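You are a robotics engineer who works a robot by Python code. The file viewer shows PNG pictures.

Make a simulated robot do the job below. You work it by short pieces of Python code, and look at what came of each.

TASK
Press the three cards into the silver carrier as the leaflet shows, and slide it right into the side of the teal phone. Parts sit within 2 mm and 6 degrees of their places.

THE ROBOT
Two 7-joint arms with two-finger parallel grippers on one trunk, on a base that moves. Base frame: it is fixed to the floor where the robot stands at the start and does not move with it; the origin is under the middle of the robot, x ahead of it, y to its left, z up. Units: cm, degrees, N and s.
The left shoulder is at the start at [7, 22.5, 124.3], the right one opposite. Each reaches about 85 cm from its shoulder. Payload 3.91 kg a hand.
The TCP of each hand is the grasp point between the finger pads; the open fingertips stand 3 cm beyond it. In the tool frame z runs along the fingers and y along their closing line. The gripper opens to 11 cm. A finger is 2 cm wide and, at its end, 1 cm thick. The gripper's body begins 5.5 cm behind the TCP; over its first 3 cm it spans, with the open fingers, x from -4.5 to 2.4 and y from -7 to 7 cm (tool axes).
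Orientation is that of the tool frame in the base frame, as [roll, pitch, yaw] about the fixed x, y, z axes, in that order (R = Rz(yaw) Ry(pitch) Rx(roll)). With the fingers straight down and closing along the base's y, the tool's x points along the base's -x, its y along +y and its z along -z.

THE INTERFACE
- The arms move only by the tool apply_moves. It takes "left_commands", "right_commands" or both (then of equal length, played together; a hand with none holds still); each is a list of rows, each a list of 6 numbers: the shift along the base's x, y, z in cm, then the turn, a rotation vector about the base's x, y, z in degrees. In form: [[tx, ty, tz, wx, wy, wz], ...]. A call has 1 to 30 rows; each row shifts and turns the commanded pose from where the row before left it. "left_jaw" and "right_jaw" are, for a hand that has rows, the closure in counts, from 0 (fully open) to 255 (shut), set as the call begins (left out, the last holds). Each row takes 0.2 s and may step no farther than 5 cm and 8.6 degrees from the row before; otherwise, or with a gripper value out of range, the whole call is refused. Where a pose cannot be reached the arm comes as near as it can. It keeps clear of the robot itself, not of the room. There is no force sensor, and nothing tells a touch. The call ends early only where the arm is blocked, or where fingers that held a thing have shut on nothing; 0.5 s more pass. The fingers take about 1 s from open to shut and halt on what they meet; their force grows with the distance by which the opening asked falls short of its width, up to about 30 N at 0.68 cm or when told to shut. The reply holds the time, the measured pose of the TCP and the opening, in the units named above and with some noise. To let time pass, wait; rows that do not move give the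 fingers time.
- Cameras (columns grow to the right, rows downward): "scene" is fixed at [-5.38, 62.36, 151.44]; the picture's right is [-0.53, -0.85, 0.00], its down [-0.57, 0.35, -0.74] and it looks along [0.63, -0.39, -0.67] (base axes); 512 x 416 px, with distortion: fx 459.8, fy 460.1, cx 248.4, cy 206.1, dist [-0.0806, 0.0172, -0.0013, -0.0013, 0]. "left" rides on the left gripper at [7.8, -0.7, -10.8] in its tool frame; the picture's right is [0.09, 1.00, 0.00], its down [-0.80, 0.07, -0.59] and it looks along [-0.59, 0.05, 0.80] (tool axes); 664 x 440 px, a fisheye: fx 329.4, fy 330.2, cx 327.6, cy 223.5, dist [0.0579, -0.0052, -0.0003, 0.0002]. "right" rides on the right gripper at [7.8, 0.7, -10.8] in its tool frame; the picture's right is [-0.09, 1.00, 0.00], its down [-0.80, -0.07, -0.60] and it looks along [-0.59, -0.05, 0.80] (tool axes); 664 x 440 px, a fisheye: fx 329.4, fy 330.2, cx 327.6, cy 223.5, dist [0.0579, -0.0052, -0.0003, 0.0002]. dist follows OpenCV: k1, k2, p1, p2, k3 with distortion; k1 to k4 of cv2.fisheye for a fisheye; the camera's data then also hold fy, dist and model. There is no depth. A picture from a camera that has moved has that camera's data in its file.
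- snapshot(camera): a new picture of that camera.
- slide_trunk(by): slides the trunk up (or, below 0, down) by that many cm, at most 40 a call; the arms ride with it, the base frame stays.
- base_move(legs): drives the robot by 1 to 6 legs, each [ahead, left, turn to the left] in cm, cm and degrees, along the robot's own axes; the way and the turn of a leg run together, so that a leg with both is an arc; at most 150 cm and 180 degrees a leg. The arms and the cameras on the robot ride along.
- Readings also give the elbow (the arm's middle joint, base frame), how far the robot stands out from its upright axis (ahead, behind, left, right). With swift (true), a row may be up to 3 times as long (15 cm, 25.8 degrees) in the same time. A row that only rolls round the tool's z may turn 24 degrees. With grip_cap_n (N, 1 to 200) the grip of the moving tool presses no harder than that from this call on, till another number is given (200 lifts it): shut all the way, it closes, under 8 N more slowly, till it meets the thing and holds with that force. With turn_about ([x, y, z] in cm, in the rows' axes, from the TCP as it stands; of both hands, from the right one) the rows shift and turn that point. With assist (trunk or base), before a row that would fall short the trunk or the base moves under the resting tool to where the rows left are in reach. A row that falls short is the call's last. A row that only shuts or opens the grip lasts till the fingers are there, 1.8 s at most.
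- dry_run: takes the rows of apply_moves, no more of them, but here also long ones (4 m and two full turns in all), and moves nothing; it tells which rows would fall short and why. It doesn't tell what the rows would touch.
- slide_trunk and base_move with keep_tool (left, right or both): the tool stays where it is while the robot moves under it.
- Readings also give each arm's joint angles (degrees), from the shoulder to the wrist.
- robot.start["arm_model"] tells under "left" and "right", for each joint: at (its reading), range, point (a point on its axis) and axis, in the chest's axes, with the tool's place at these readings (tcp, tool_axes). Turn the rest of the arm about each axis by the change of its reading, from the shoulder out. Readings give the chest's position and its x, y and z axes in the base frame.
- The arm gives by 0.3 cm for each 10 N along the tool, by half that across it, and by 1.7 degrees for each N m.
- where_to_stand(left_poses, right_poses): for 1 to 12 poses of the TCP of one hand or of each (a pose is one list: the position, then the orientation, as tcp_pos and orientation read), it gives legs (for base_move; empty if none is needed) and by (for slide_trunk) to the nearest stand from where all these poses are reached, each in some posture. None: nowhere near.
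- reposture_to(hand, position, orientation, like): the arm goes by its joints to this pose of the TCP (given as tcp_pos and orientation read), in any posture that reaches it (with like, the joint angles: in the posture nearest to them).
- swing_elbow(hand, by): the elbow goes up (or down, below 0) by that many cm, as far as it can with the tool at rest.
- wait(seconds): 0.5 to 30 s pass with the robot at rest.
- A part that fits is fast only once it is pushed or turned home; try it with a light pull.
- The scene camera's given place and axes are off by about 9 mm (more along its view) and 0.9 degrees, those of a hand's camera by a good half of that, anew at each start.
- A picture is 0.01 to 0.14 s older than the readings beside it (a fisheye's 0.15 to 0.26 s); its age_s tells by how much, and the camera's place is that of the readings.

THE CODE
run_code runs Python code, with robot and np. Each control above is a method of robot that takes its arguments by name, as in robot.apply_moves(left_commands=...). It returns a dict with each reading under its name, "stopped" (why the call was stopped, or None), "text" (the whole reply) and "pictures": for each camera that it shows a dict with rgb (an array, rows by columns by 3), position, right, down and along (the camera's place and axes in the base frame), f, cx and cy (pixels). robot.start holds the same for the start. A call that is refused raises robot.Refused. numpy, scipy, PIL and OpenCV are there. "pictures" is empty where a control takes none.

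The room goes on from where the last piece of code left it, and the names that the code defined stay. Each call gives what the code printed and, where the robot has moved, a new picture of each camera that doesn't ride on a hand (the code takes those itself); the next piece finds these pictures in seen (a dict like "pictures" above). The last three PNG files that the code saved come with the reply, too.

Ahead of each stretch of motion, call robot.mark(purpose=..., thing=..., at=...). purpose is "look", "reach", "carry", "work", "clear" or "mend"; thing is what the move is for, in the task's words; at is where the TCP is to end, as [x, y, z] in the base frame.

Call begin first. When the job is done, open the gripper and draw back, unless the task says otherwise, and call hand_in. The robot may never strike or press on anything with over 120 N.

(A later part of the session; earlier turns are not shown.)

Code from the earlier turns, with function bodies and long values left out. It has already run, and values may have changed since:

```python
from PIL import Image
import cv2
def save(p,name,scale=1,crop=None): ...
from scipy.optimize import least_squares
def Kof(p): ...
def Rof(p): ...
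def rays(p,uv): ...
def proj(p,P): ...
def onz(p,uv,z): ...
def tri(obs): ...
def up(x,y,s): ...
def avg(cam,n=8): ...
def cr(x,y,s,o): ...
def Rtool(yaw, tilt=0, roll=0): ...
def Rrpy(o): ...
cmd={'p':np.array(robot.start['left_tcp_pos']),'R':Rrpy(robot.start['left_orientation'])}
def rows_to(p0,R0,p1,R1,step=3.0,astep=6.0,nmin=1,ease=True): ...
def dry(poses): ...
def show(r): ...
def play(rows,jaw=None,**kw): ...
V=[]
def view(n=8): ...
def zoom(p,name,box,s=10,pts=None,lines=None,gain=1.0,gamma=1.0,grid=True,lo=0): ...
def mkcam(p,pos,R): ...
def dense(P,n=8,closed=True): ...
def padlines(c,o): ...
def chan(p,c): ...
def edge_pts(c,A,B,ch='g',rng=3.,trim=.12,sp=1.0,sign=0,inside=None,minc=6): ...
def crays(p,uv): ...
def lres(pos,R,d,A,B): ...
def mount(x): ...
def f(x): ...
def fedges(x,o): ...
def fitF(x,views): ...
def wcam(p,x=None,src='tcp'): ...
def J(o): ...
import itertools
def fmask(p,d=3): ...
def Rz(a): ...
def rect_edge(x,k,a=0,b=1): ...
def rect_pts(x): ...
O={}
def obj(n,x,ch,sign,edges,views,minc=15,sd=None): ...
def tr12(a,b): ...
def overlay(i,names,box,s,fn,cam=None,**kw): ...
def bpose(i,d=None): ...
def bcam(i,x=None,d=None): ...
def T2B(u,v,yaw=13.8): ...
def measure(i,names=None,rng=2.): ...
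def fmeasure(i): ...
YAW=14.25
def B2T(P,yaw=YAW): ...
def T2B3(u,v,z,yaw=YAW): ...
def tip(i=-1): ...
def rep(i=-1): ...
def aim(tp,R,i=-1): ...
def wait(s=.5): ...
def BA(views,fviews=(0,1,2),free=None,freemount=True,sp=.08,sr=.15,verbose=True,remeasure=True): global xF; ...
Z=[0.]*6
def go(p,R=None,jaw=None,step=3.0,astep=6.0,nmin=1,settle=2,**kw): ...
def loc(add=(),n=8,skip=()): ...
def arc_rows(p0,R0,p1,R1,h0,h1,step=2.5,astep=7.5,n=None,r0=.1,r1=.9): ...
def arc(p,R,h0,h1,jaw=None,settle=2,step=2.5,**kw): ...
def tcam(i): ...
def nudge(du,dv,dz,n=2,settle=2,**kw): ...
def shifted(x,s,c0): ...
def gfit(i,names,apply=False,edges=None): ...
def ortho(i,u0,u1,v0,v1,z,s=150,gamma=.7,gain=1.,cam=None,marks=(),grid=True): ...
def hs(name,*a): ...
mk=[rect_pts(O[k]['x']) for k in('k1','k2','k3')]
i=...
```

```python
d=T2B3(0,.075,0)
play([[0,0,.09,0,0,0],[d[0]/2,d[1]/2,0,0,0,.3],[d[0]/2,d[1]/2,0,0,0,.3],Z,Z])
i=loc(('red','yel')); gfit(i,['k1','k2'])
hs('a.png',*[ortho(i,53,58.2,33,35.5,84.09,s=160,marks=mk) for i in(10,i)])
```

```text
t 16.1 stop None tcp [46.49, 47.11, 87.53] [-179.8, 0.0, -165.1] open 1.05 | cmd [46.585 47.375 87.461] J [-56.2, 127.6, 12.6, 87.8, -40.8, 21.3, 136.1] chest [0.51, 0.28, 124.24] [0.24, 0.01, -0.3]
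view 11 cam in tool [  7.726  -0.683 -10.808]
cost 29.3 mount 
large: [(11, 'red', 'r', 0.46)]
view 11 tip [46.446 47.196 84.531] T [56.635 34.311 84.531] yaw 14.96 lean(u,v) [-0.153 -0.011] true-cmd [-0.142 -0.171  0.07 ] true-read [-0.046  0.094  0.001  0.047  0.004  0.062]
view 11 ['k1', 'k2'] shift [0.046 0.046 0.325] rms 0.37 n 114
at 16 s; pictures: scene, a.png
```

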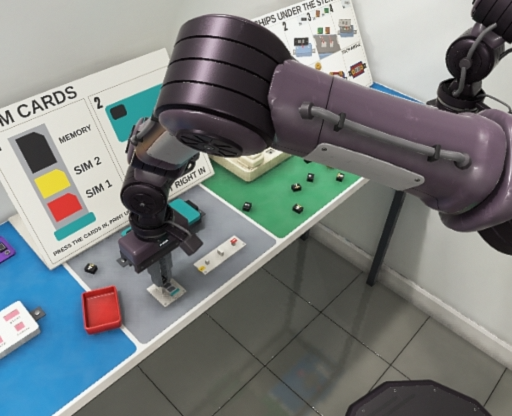

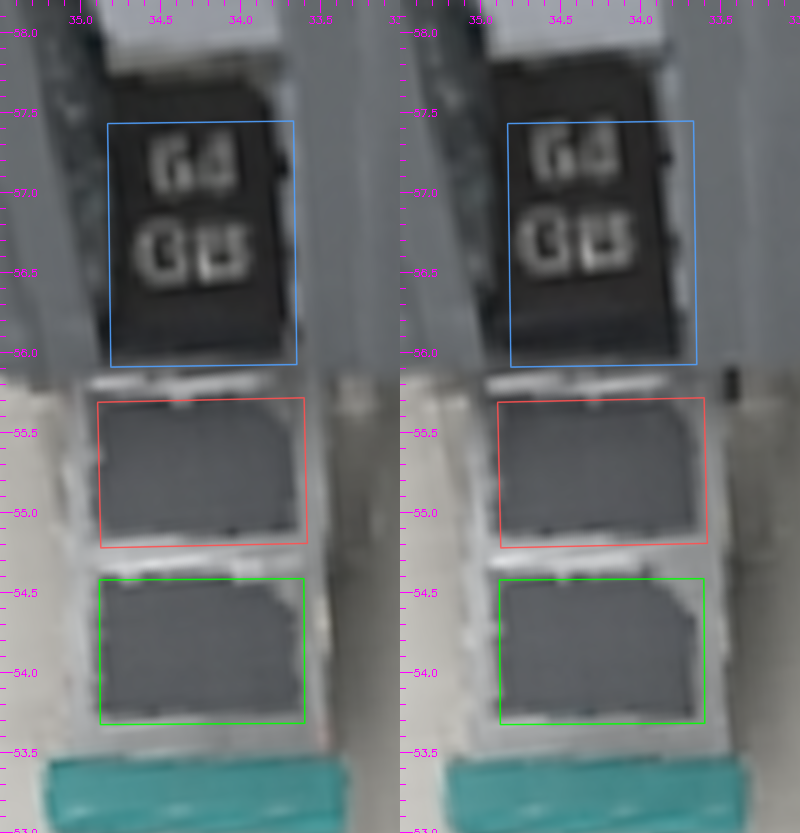

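```python
nudge(.045,0,-.16)
i=loc(('red','yel')); gfit(i,['k1','k2'])
hs('a.png',*[ortho(i,53,58.2,33,35.5,84.09,s=160,marks=mk) for i in(10,i)])
```

```text
t 17.2 stop None tcp [46.62, 47.28, 87.35] [179.9, 0.1, -164.7] open 1.05 | cmd [46.629 47.386 87.301] J [-56.9, 127.7, 12.9, 87.4, -40.6, 21.2, 136.5] chest [0.49, 0.27, 124.24] [0.24, 0.01, -0.3]
view 12 cam in tool [  7.746  -0.698 -10.765]
cost 28.8 mount 
large: [(12, 'red', 'r', 0.49)]
view 12 tip [46.524 47.249 84.343] T [56.723 34.343 84.343] yaw 15.41 lean(u,v) [ 0.091 -0.205] true-cmd [-0.114 -0.144  0.041] true-read [-0.105 -0.039 -0.007  0.016 -0.107  0.11 ]
view 12 ['k1', 'k2'] shift [0.039 0.038 0.145] rms 0.35 n 116
at 17 s; pictures: scene, a.png
```

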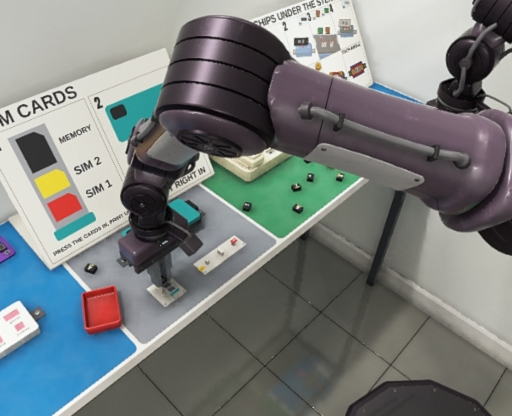

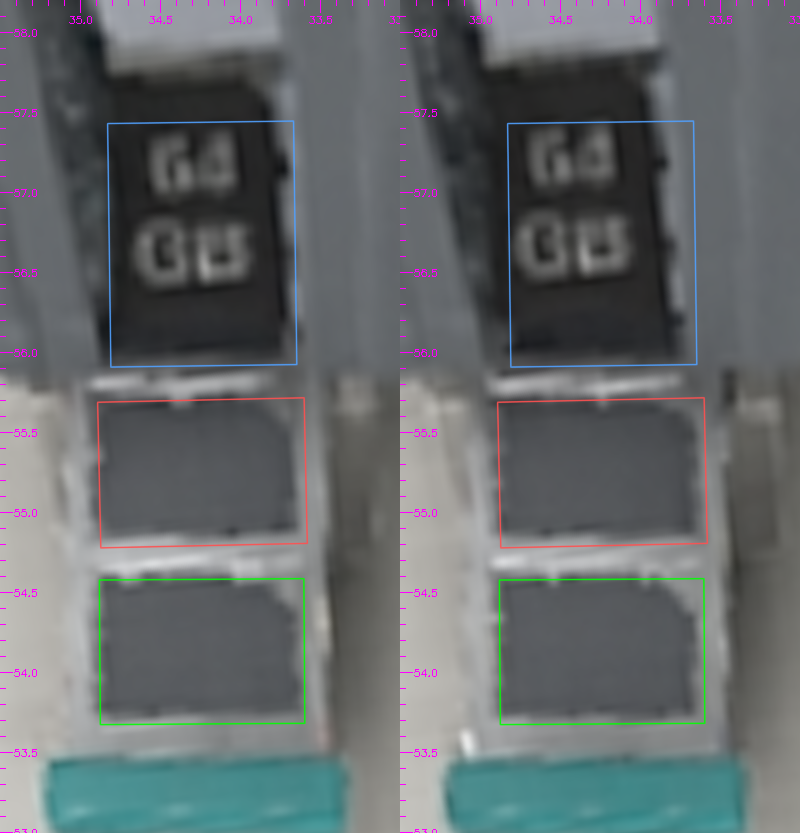

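```python
robot.mark(purpose='clear',thing='black memory card',at=[float(x) for x in cmd['p']])
play([Z,Z,Z],jaw=J(1.45))
i=loc(('red','yel')); gfit(i,['k1','k2'])
hs('a.png',*[ortho(i,53,58.2,33,35.5,84.09,s=160,marks=m_,gamma=.6) for i,m_ in((12,mk),(i,mk),(i,[]))])
```

```text
t 18.0 stop None tcp [46.57, 47.25, 87.35] [-180.0, 0.2, -164.8] open 1.48 | cmd [46.629 47.386 87.301] J [-56.8, 127.7, 12.8, 87.5, -40.7, 21.2, 136.4] chest [0.51, 0.28, 124.24] [0.24, 0.01, -0.3]
view 13 cam in tool [  7.723  -0.721 -10.777]
cost 28.2 mount 
large: [(13, 'strip', 'l', 0.41), (13, 'red', 'r', 0.65)]
view 13 tip [46.529 47.234 84.331] T [56.724 34.327 84.331] yaw 15.24 lean(u,v) [-0.092 -0.073] true-cmd [-0.105 -0.148  0.029] true-read [-0.046 -0.013 -0.019 -0.124  0.1    0.039]
view 13 ['k1', 'k2'] shift [0.014 0.03  0.115] rms 0.32 n 119
at 18 s; pictures: scene, a.png
```

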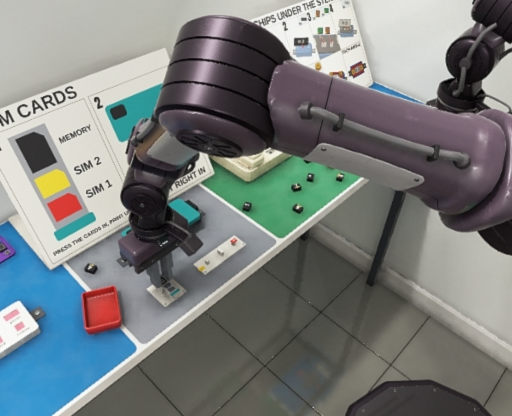

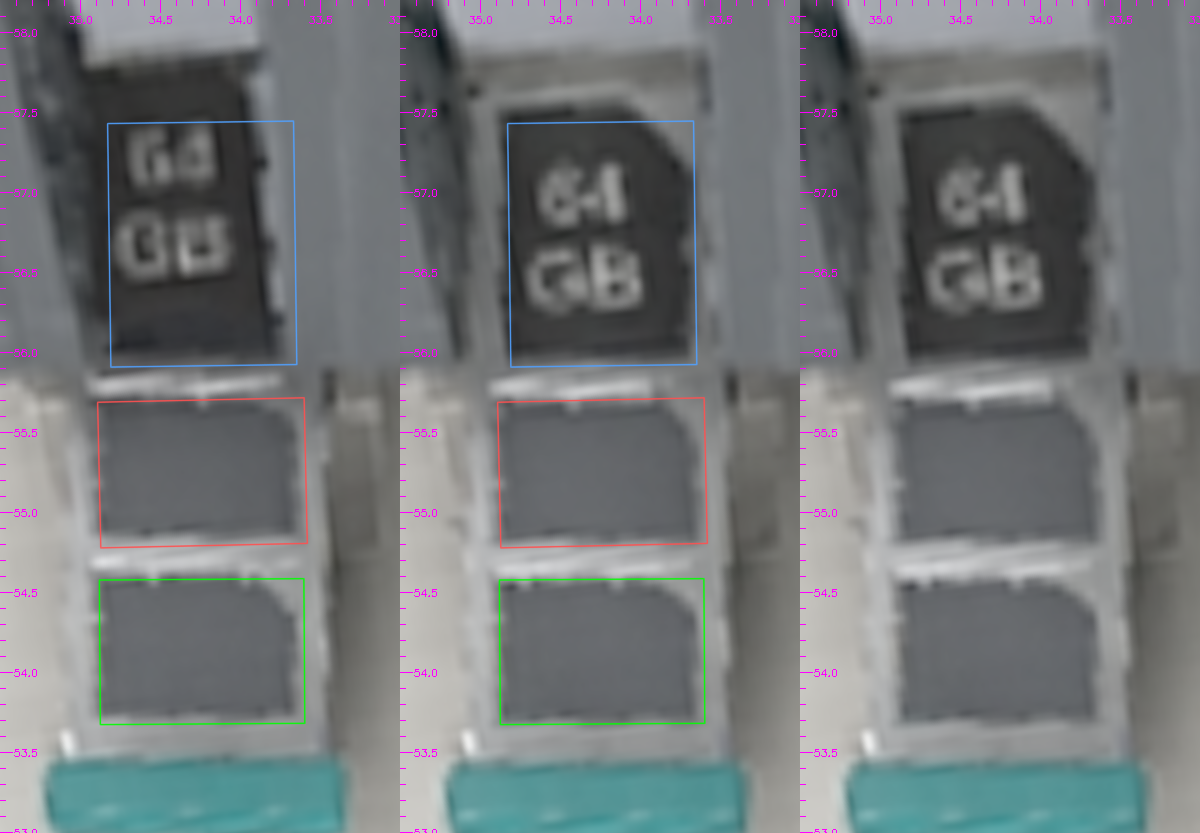

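```python
robot.mark(purpose='work',thing='black memory card',at=[46.5,47.2,87.3])
d=T2B3(-.02,-.05,0)
play([[0,0,.3,0,0,0],[d[0],d[1],.25,0,0,0]])
play([Z,[0,0,-.25,0,0,0],[0,0,-.25,0,0,0],[0,0,-.2,0,0,0],[0,0,-.15,0,0,0],[0,0,-.1,0,0,0],Z,Z],jaw=255)
i=loc(('red','yel')); gfit(i,['k1','k2'])
zoom(V[i],'a.png',(290,120,380,230),10,gamma=.7)
```

```text
t 18.7 stop None tcp [46.56, 47.19, 87.92] [179.9, -0.1, -164.8] open 1.48 | cmd [46.622 47.333 87.851] J [-55.9, 127.7, 12.7, 87.8, -41.3, 21.4, 136.4] chest [0.5, 0.28, 124.24] [0.24, 0.01, -0.3]
t 21.3 stop None tcp [46.56, 47.2, 87.35] [179.8, 0.1, -164.7] open 0.0 | cmd [46.622 47.333 86.901] J [-57.2, 127.9, 13.1, 87.2, -40.7, 21.2, 136.5] chest [0.37, 0.02, 124.39] [0.24, 0.01, -0.3]
view 14 cam in tool [  7.705  -0.721 -10.836]
cost 28.0 mount 
large: [(14, 'red', 'r', 0.61)]
view 14 tip [46.551 47.187 84.328] T [56.734 34.277 84.328] yaw 15.28 lean(u,v) [ 0.088 -0.141] true-cmd [-0.077 -0.152  0.426] true-read [-0.015 -0.019 -0.022 -0.099 -0.071 -0.016]
view 14 ['k1', 'k2'] shift [0.02  0.06  0.351] rms 0.32 n 107
at 21 s; pictures: scene, a.png
```

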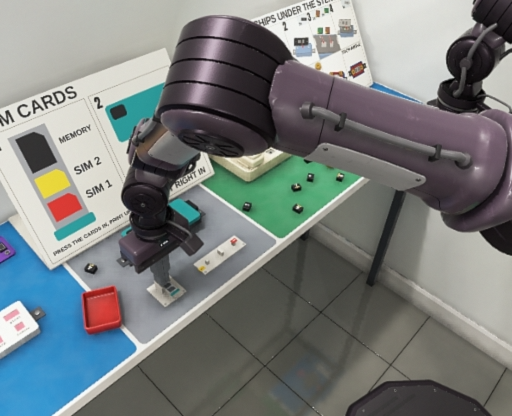

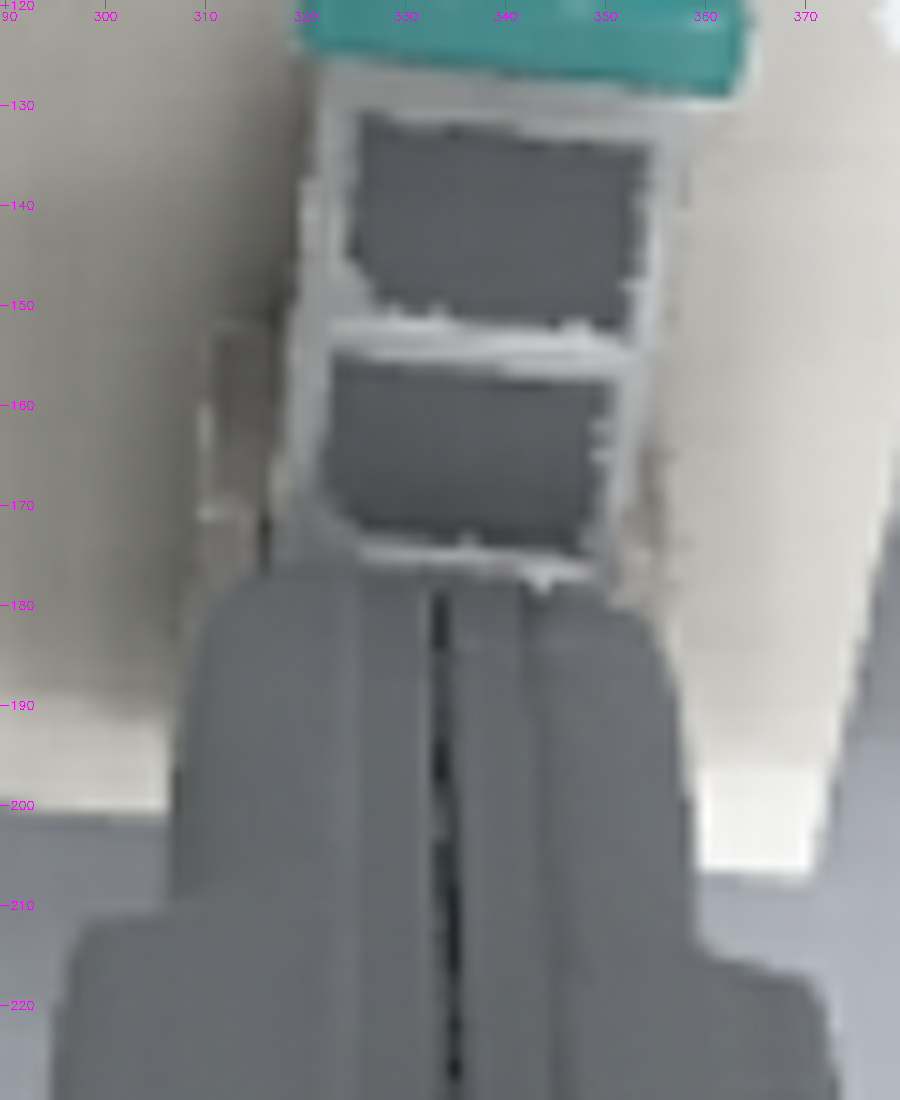

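```python
print('post',B2T(onz(bcam(5),[(399.5,196.3),(410.5,196.8),(396.5,207.8),(408,208.5)],83.1)))
print('screw',B2T(tri([(bcam(5),np.array((436,171.7))),(bcam(7),np.array((182,115.3)))])[0]))
p,R=aim(T2B3(55.2,26.3,83.3),Rtool(-74.8),13)
rows=arc_rows(cmd['p'],cmd['R'],p,R,3.5,3.5,astep=8.4,r0=.12,r1=.97); print(len(rows))
dr=robot.dry_run(left_commands=rows)['text']; print(dr)
if 'every row' in dr:
    robot.mark(purpose='reach',thing='yellow SIM 2 card',at=[float(p[0]),float(p[1]),85.2])
    play(rows[:2])
    play(rows[2:]+[Z,Z],jaw=J(1.55))
    i=loc(('red','yel'),skip=[('plate',k) for k in 'nfrl'])
    overlay(i,list(O),(0,0,664,440),2,'b.png',grid=False); overlay(i,['yel','strip'],(280,120,390,230),10,'a.png',gamma=.8)
```

```text
post [[55.114 24.441 83.1  ]
 [55.086 24.981 83.1  ]
 [55.773 24.436 83.1  ]
 [55.757 25.015 83.1  ]]
screw [54.125 26.321 82.054]
19
every row is in reach
t 22.3 stop None tcp [46.48, 46.9, 87.62] [179.9, 0.0, -164.7] open 0.0 | cmd [46.627 47.257 87.459] J [-56.4, 127.6, 13.0, 88.0, -41.1, 20.9, 136.6] chest [0.52, 0.21, 124.41] [0.24, 0.01, -0.3]
t 26.2 stop None tcp [47.05, 39.15, 86.37] [179.9, 0.1, 105.6] open 1.62 | cmd [47.132 39.227 86.271] J [-58.3, 136.4, 13.8, 95.6, -35.5, 17.6, 60.9] chest [0.55, 0.17, 124.37] [0.24, 0.01, -0.3]
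view 15 cam in tool [  7.743  -0.71  -10.905]
cost 36.1 mount 
large: [(15, 'phone', 'n', 0.47), (15, 'phone', 'l', 0.51), (15, 'bump', 'n', -0.52), (15, 'bump', 'l', -0.59)]
view 15 tip [47.036 39.232 83.326] T [55.246 26.447 83.326] yaw -74.44 lean(u,v) [-0.07  -0.072] true-cmd [-0.101  0.008  0.055] true-read [-0.018  0.085 -0.044  0.02   0.036 -0.037]
at 26 s; pictures: scene, b.png, a.png
```

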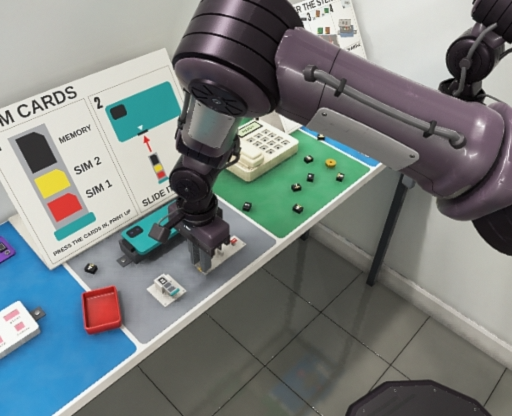

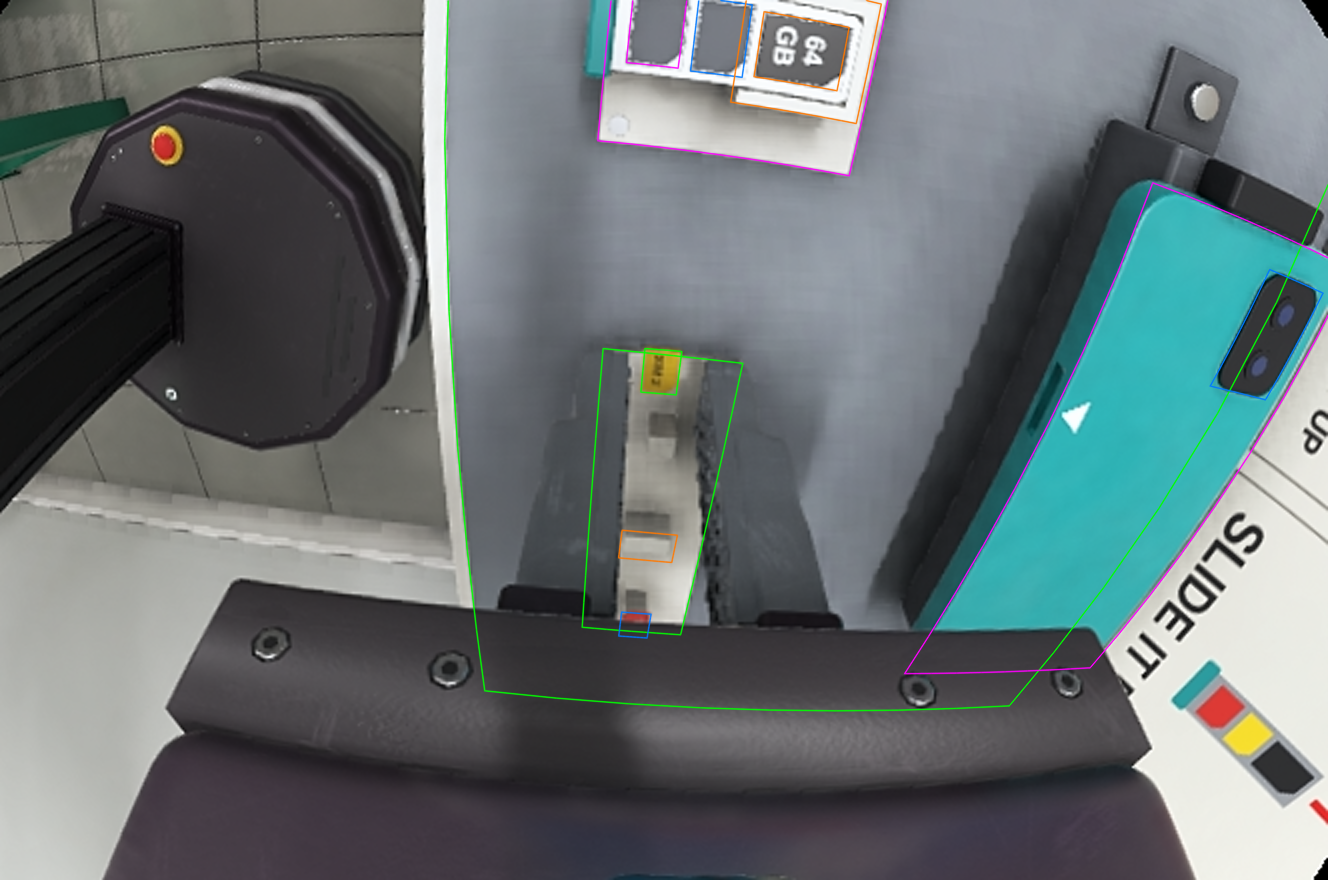

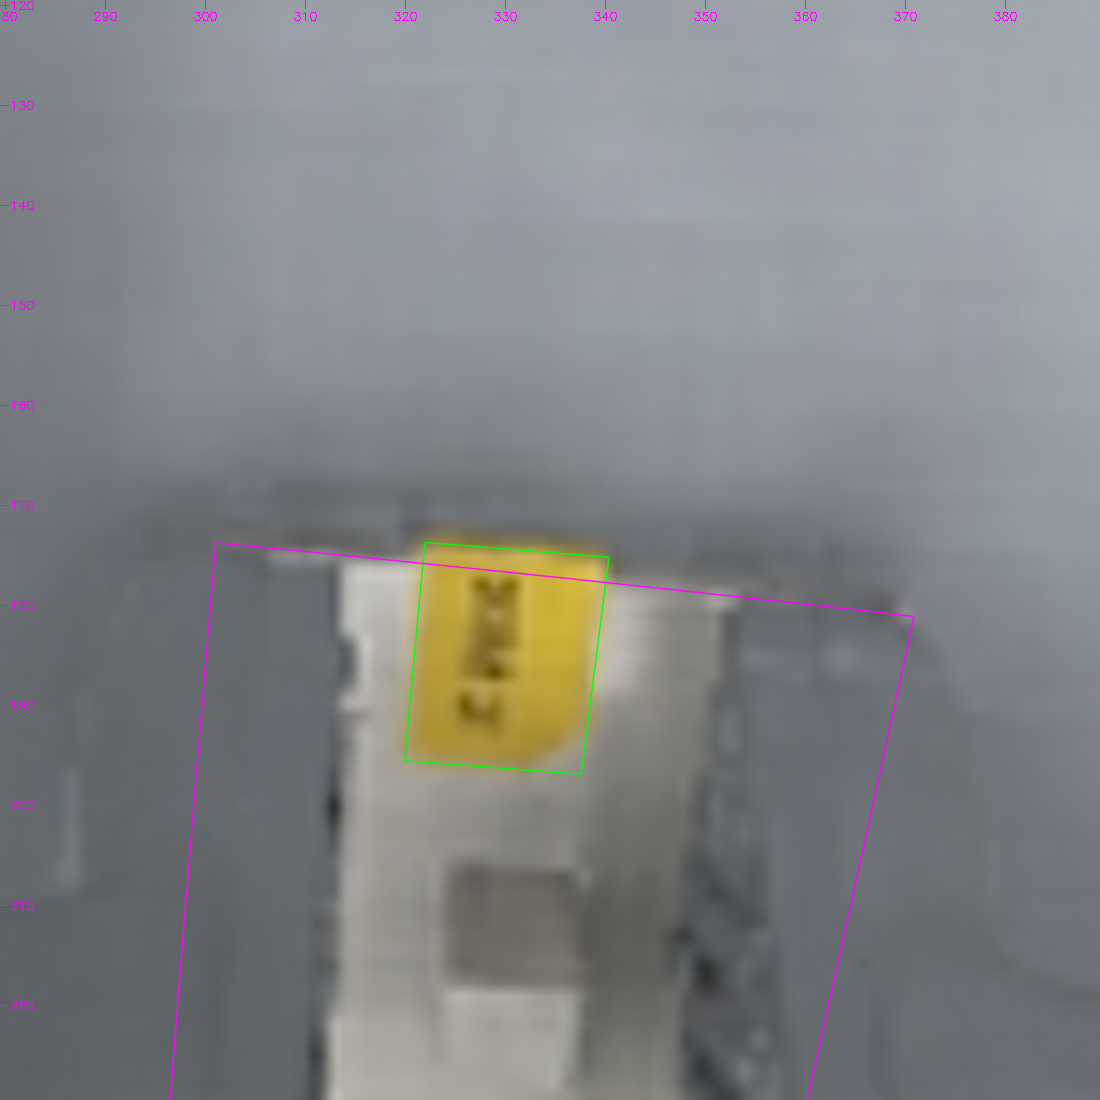

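```python
gfit(15,['yel'])
p,R=aim(T2B3(55.19,26.3,82.12),Rtool(-74.6))
go(p,R,nmin=4)
i=loc(('yel',),skip=[('plate',k) for k in 'nfl']); gfit(i,['yel'])
overlay(i,['yel','strip'],(290,155,380,235),12,'a.png',gamma=.8); overlay(15,['k3'],(285,0,450,90),9,'b.png',gamma=1.5); zoom(V[i],'c.png',(490,160,580,240),12,gamma=.8)
```

```text
view 15 ['yel'] shift [-0.004 -0.001  1.043] rms 0.19 n 51
t 27.5 stop None tcp [46.96, 39.07, 85.35] [180.0, 0.0, 105.0] open 1.62 | cmd [47.119 39.068 85.065] J [-60.7, 136.9, 14.4, 94.4, -34.4, 17.2, 60.7] chest [0.48, 0.16, 124.37] [0.24, 0.01, -0.3]
view 16 cam in tool [  7.724  -0.622 -10.77 ]
cost 57.2 mount 
large: [(16, 'yel', 'f', -0.42), (16, 'phone', 'n', 0.78), (16, 'phone', 'f', -1.13), (16, 'bump', 'f', 0.77)]
view 16 tip [47.034 39.102 82.253] T [55.212 26.322 82.253] yaw -74.78 lean(u,v) [-0.197 -0.178] true-cmd [-0.096  0.042  0.188] true-read [ 0.062  0.04  -0.097 -0.148 -0.221  0.218]
view 16 ['yel'] shift [-0.01   0.    -0.653] rms 0.31 n 55
at 28 s; pictures: scene, a.png, b.png, c.png
```

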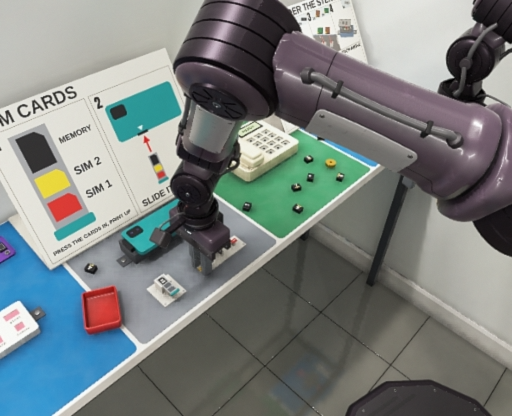

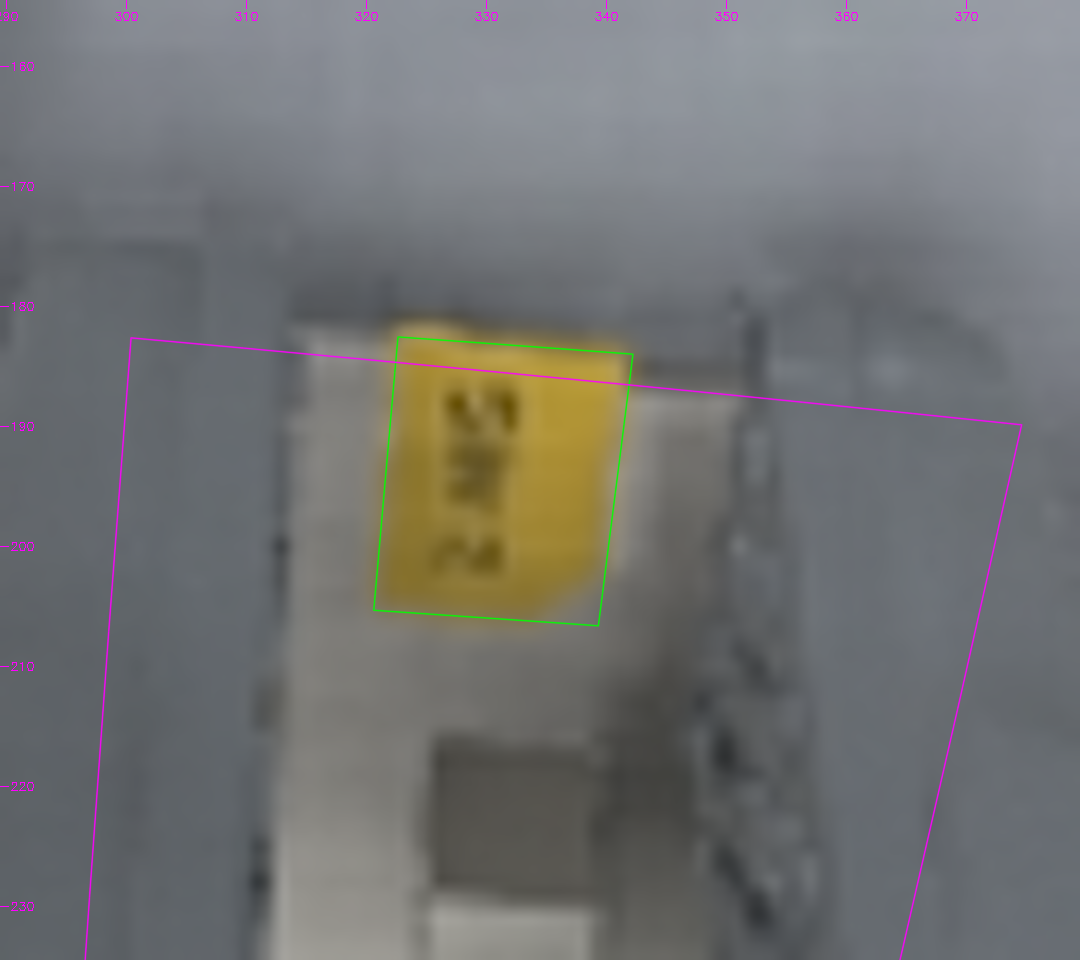

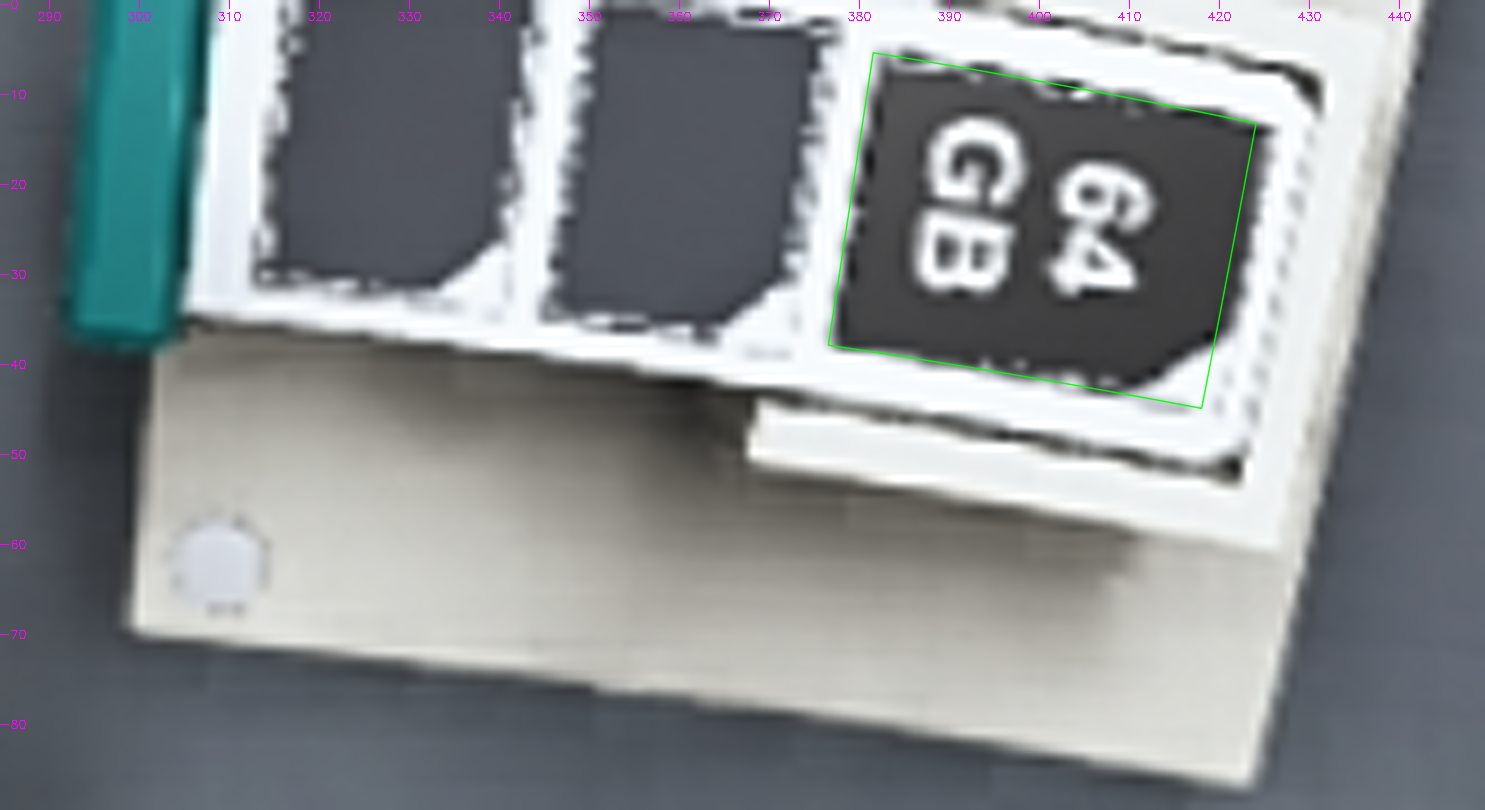

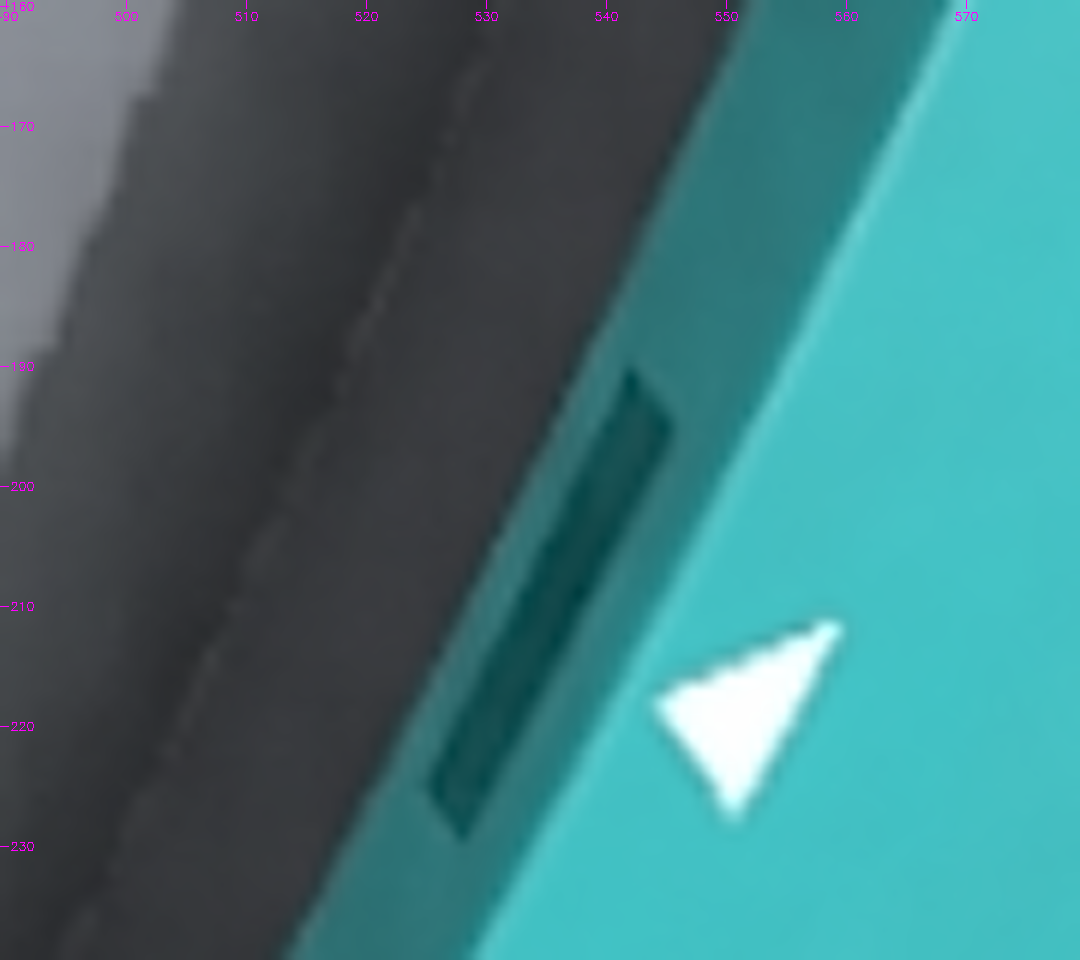

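```python
play([Z,Z,Z],jaw=255,grip_cap_n=5)
i=loc((),skip=[('plate',k) for k in 'nfl']); gfit(i,['yel'])
overlay(i,['yel','strip'],(290,155,380,235),12,'a.png',gamma=.8)
```

```text
t 29.1 stop None tcp [47.01, 39.07, 85.32] [180.0, 0.0, 105.0] open 0.79 | cmd [47.119 39.068 85.065] J [-60.8, 137.0, 14.5, 94.2, -34.4, 17.4, 60.7] chest [0.47, 0.08, 124.26] [0.24, 0.01, -0.3]
view 17 cam in tool [  7.693  -0.661 -10.69 ]
cost 40.7 mount 
large: [(17, 'phone', 'f', -0.96), (17, 'bump', 'n', -0.43), (17, 'bump', 'f', 0.95)]
view 17 tip [47.098 39.042 82.237] T [55.259 26.247 82.237] yaw -74.77 lean(u,v) [-0.231 -0.316] true-cmd [-0.04  -0.018  0.172] true-read [ 0.069 -0.02  -0.083 -0.147 -0.363  0.228]
view 17 ['yel'] shift [-0.001 -0.012 -8.404] rms 0.17 n 12
at 29 s; pictures: scene, a.png
```

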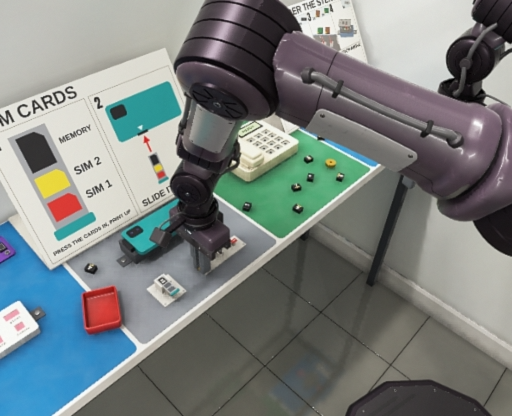

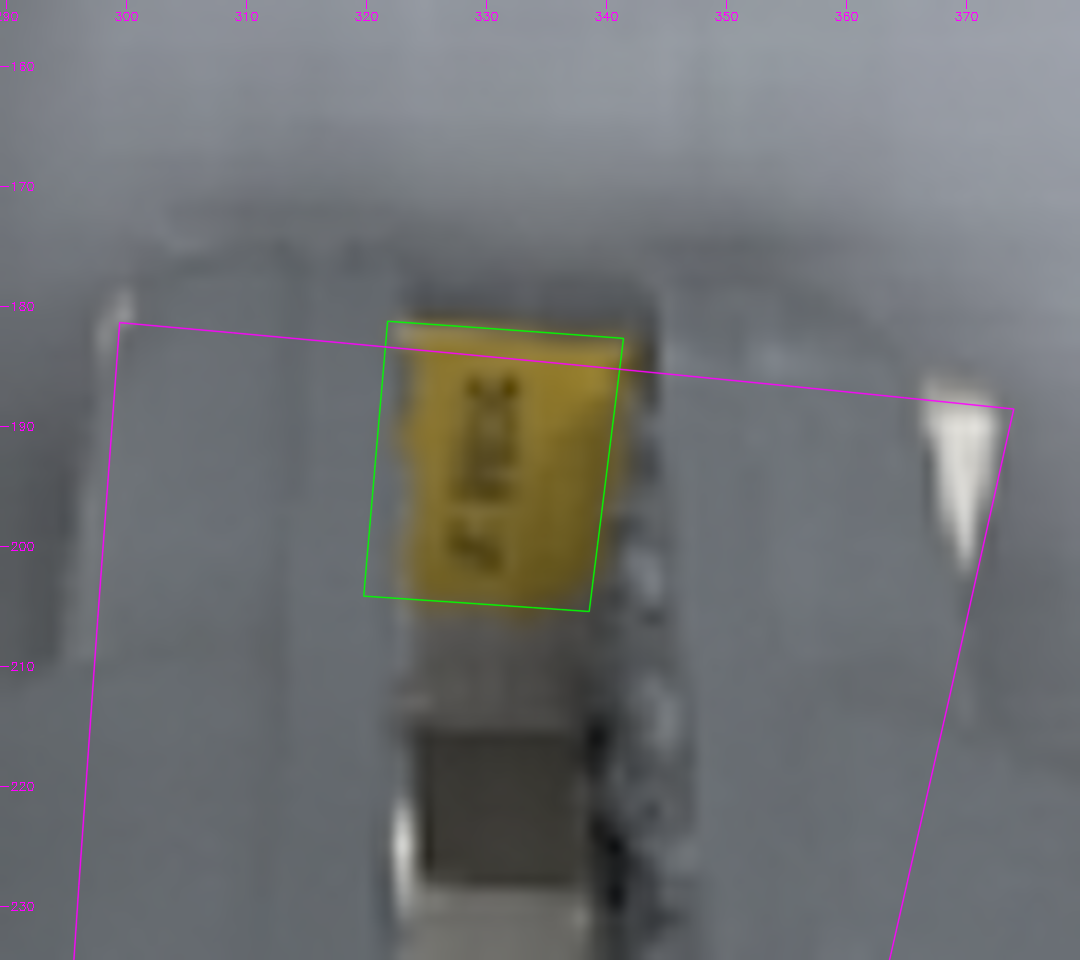

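```python
p,R=aim(T2B3(55.27,34.28,84.75),Rtool(-75.4),15)
robot.mark(purpose='carry',thing='yellow SIM 2 card',at=[float(p[0]),float(p[1]),87.3])
arc(p,R,5.5,2.5)
i=loc((),skip=[('plate','r')])
overlay(i,list(O),(0,0,664,440),2,'b.png',grid=False); overlay(i,['k2','k1','k3','plate'],(270,130,410,240),9,'a.png',gamma=.8)
```

```text
t 31.0 stop None tcp [45.14, 46.64, 87.74] [179.8, -0.2, 104.0] open 0.79 | cmd [45.232 46.822 87.695] J [-51.8, 130.1, 5.3, 92.5, -35.6, 21.0, 49.2] chest [0.36, 0.24, 124.27] [0.24, 0.01, -0.3]
view 18 cam in tool [  7.718  -0.635 -10.655]
cost 73.1 mount 
large: [(18, 'plate', 'n', 1.38), (18, 'plate', 'f', -0.61), (18, 'phone', 'l', 1.04), (18, 'bump', 'l', -1.16)]
view 18 tip [45.164 46.855 84.678] T [55.308 34.296 84.678] yaw -75.82 lean(u,v) [ 0.232 -0.109] true-cmd [-0.07   0.02  -0.017] true-read [ 0.022  0.202 -0.062  0.008  0.096  0.182]
at 31 s; pictures: scene, b.png, a.png
```

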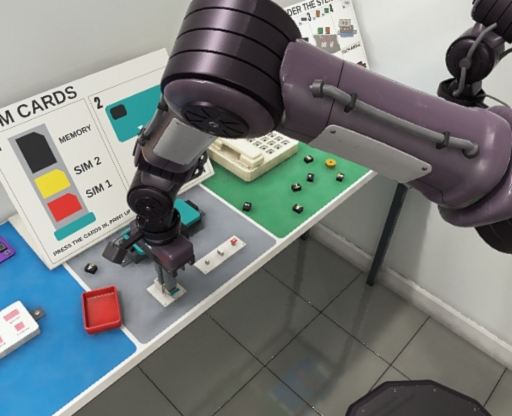

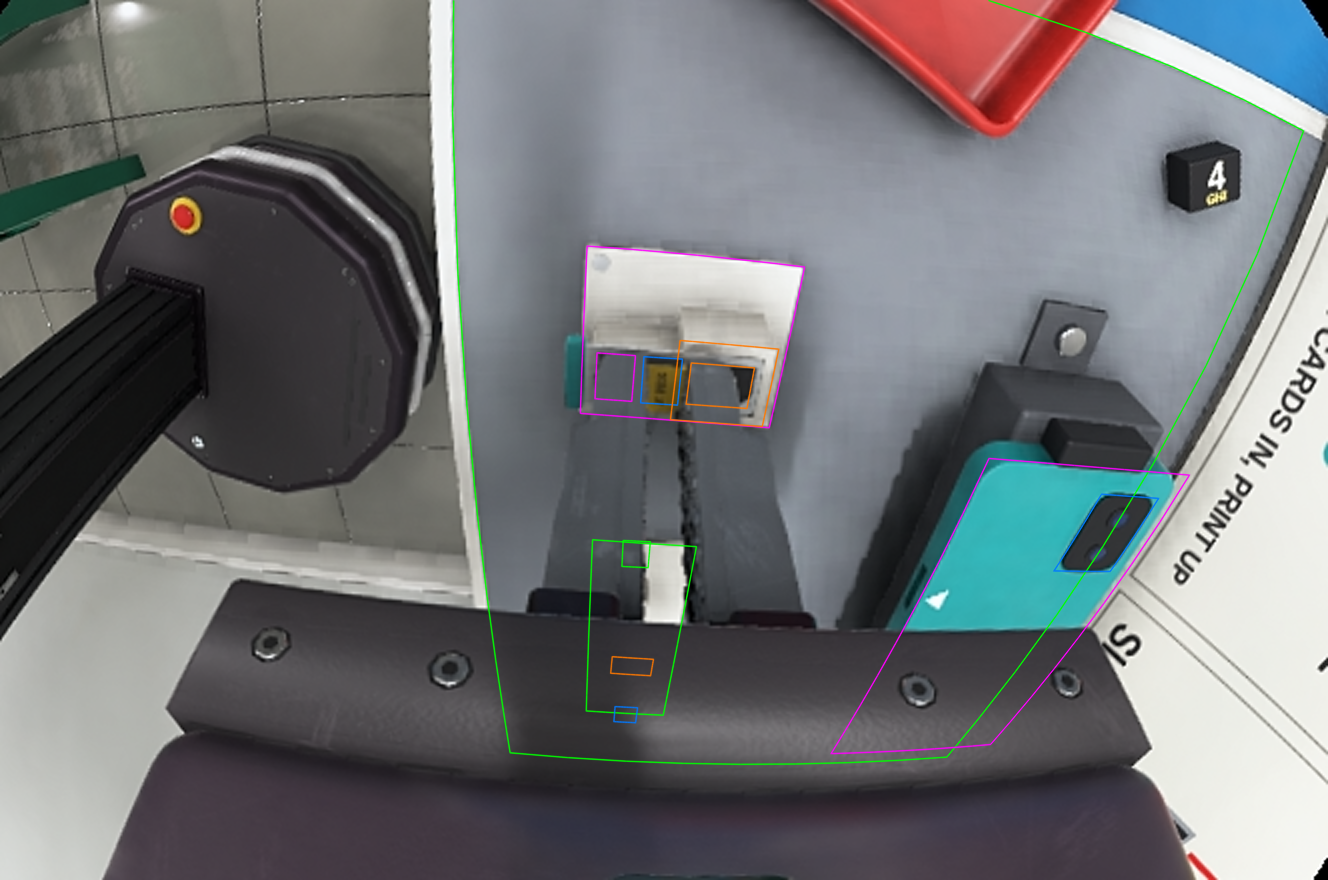

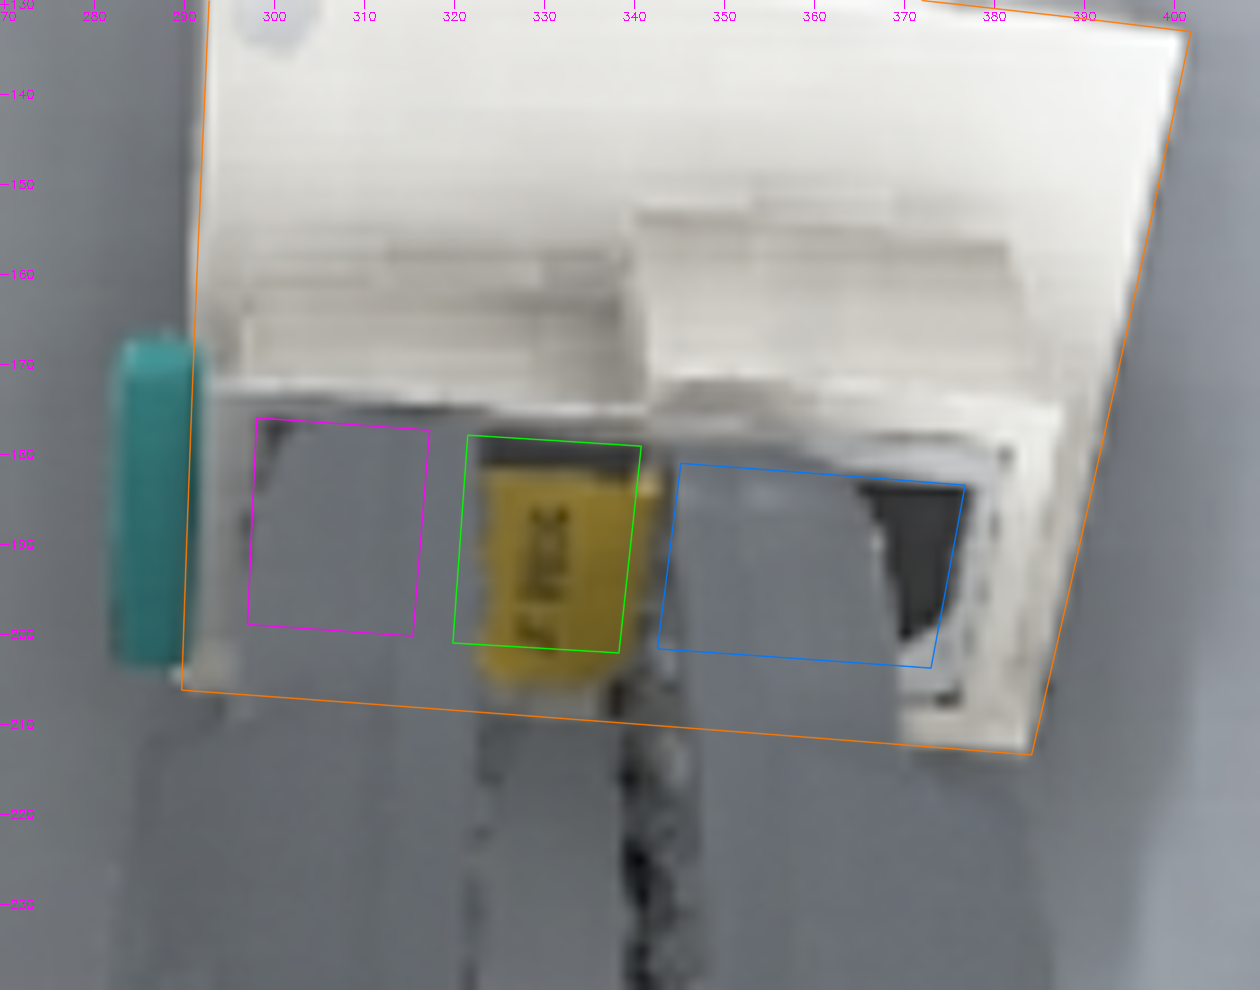

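```python
O['plate']['skip']-= {(15,'r'),(15,'f')}
O['plate']['edges']={'n':(.05,.95),'f':(.05,.95),'r':(.05,.95),'l':(.05,.95)}
_measure=measure
def measure(i,names=None,rng=2.):
    ob=_measure(i,names,rng); out=[]; c=bcam(i)
    m=np.zeros((440,664),np.uint8)
    q=proj(c,[T2B3(*a) for a in itertools.product((52.9,58.0),(33.1,35.4),(83.7,84.3))]+[T2B3(*a) for a in itertools.product((53.5,58.0),(33.1,35.4),(82.0,))]); cv2.fillConvexPoly(m,cv2.convexHull(np.round(q).astype(np.int32)),1); m=cv2.dilate(m,np.ones((5,5),np.uint8))
    for i_,n,k,d in ob:
        if n=='plate':
            e=np.round(proj(c,c['position']+d@Rof(c).T)).astype(int); d=d[m[e[:,1],e[:,0]]==0]
        if len(d)>=3: out.append((i_,n,k,d))
    return out
O['phone']['edges'].pop('f'); O['bump']['views']=[]
for n in('red',): O[n]['views']=[1,2,3,5,6,7,8]
views=[0,1,2,3,5,7,8,13,15,16,18]
fr=[n for n in O if n!='bump']
BA(views,fviews=(0,1,2,5),free=fr,verbose=False);BA(views,fviews=(0,1,2,5),free=fr)
for i in(8,13,15,16,18): rep(i)
mk=[rect_pts(O[k]['x']) for k in('k1','k2','k3')]
hs('a.png',*[ortho(i,52.7,58.2,33,35.5,84.12,s=160,marks=mk,gamma=g) for i,g in((14,.7),(15,1.5),(18,.8))])
```

```text
cost 381.3 mount [ 0.266 -0.251  0.76   0.009 -0.212 -0.388  0.958  0.061]
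view 0 [ 0.011 -0.024  0.025 -0.031 -0.041 -0.038]
view 1 [ 0.069  0.058 -0.01   0.023 -0.112  0.108]
view 2 [-0.055  0.017  0.026 -0.043 -0.133  0.09 ]
view 3 [-0.136 -0.006  0.365 -0.001  0.002 -0.104]
view 5 [-0.081 -0.033  0.055  0.004 -0.013 -0.103]
view 7 [ 0.097 -0.011  0.003 -0.202 -0.04   0.012]
view 8 [-0.081 -0.053 -0.013 -0.067 -0.081 -0.046]
view 13 [-0.036 -0.049  0.006 -0.089  0.086  0.006]
view 15 [-0.021  0.037 -0.     0.035  0.084 -0.062]
view 16 [ 0.072 -0.01  -0.054 -0.04   0.058  0.113]
view 18 [ 0.039  0.135 -0.029 -0.015  0.051  0.142]
strip [48.509 34.184 82.069 14.234  3.492 10.988] T [55.431 21.192] sd [0.043 0.092]
plate [45.774 46.916 82.071 14.181  5.502  4.989] T [55.914 34.205] sd [0.044 0.109]
red [ 49.351  30.666  83.248 194.693   0.928   1.268] T [55.381 17.575] sd [0.044 0.572]
blk [48.48  34.174 83.237 13.661  1.546  1.114] T [55.4   21.189] sd [0.049 0.503]
yel [47.014 39.022 82.175 15.587  0.894  1.256] T [55.173 26.248] sd [0.043 0.396]
k1 [44.027 46.47  84.151 14.272  0.904  1.272] T [54.111 34.203] sd [0.042 0.516]
k2 [45.115 46.757 84.143 15.619  0.911  1.29 ] T [55.236 34.213] sd [0.042 0.561]
k3 [46.496 47.096 84.149 14.939  1.52   1.159] T [56.658 34.202] sd [0.043 0.721]
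mat [53.229 41.584 81.789 14.282 24.102 33.741] T [61.827 27.202] sd [0.045 0.08 ]
phone [58.737 41.96  85.633 14.274  7.398 14.91 ] T [67.258 26.211] sd [0.055 0.127]
wall [46.577 47.128 84.111 14.519  2.342  2.225] T [56.745 34.213] sd [0.044 0.433]
large: [(1, 'k2', 'l', 0.69), (3, 'red', 'r', -0.8), (7, 'red', 'r', 0.47), (8, 'red', 'r', 0.43)]
view 8 tip [46.444 47.013 84.357] T [56.587 34.135 84.357] yaw 14.45 lean(u,v) [-0.085 -0.062] true-cmd [-0.133 -0.205  0.196] true-read [-0.081 -0.053 -0.013 -0.067 -0.081 -0.046]
view 13 tip [46.54  47.199 84.356] T [56.726 34.291 84.356] yaw 15.21 lean(u,v) [-0.062 -0.095] true-cmd [-0.095 -0.185  0.054] true-read [-0.036 -0.049  0.006 -0.089  0.086  0.006]
view 15 tip [47.031 39.185 83.37 ] T [55.229 26.403 83.37 ] yaw -74.46 lean(u,v) [-0.043 -0.03 ] true-cmd [-0.103 -0.04   0.099] true-read [-0.021  0.037 -0.     0.035  0.084 -0.062]
view 16 tip [47.029 39.058 82.296] T [55.197 26.28  82.296] yaw -74.89 lean(u,v) [-0.024  0.066] true-cmd [-0.086 -0.007  0.231] true-read [ 0.072 -0.01  -0.054 -0.04   0.058  0.113]
view 18 tip [45.184 46.787 84.711] T [55.31  34.225 84.711] yaw -75.86 lean(u,v) [ 0.197 -0.147] true-cmd [-0.053 -0.047  0.016] true-read [ 0.039  0.135 -0.029 -0.015  0.051  0.142]
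at 31 s; pictures: a.png
```

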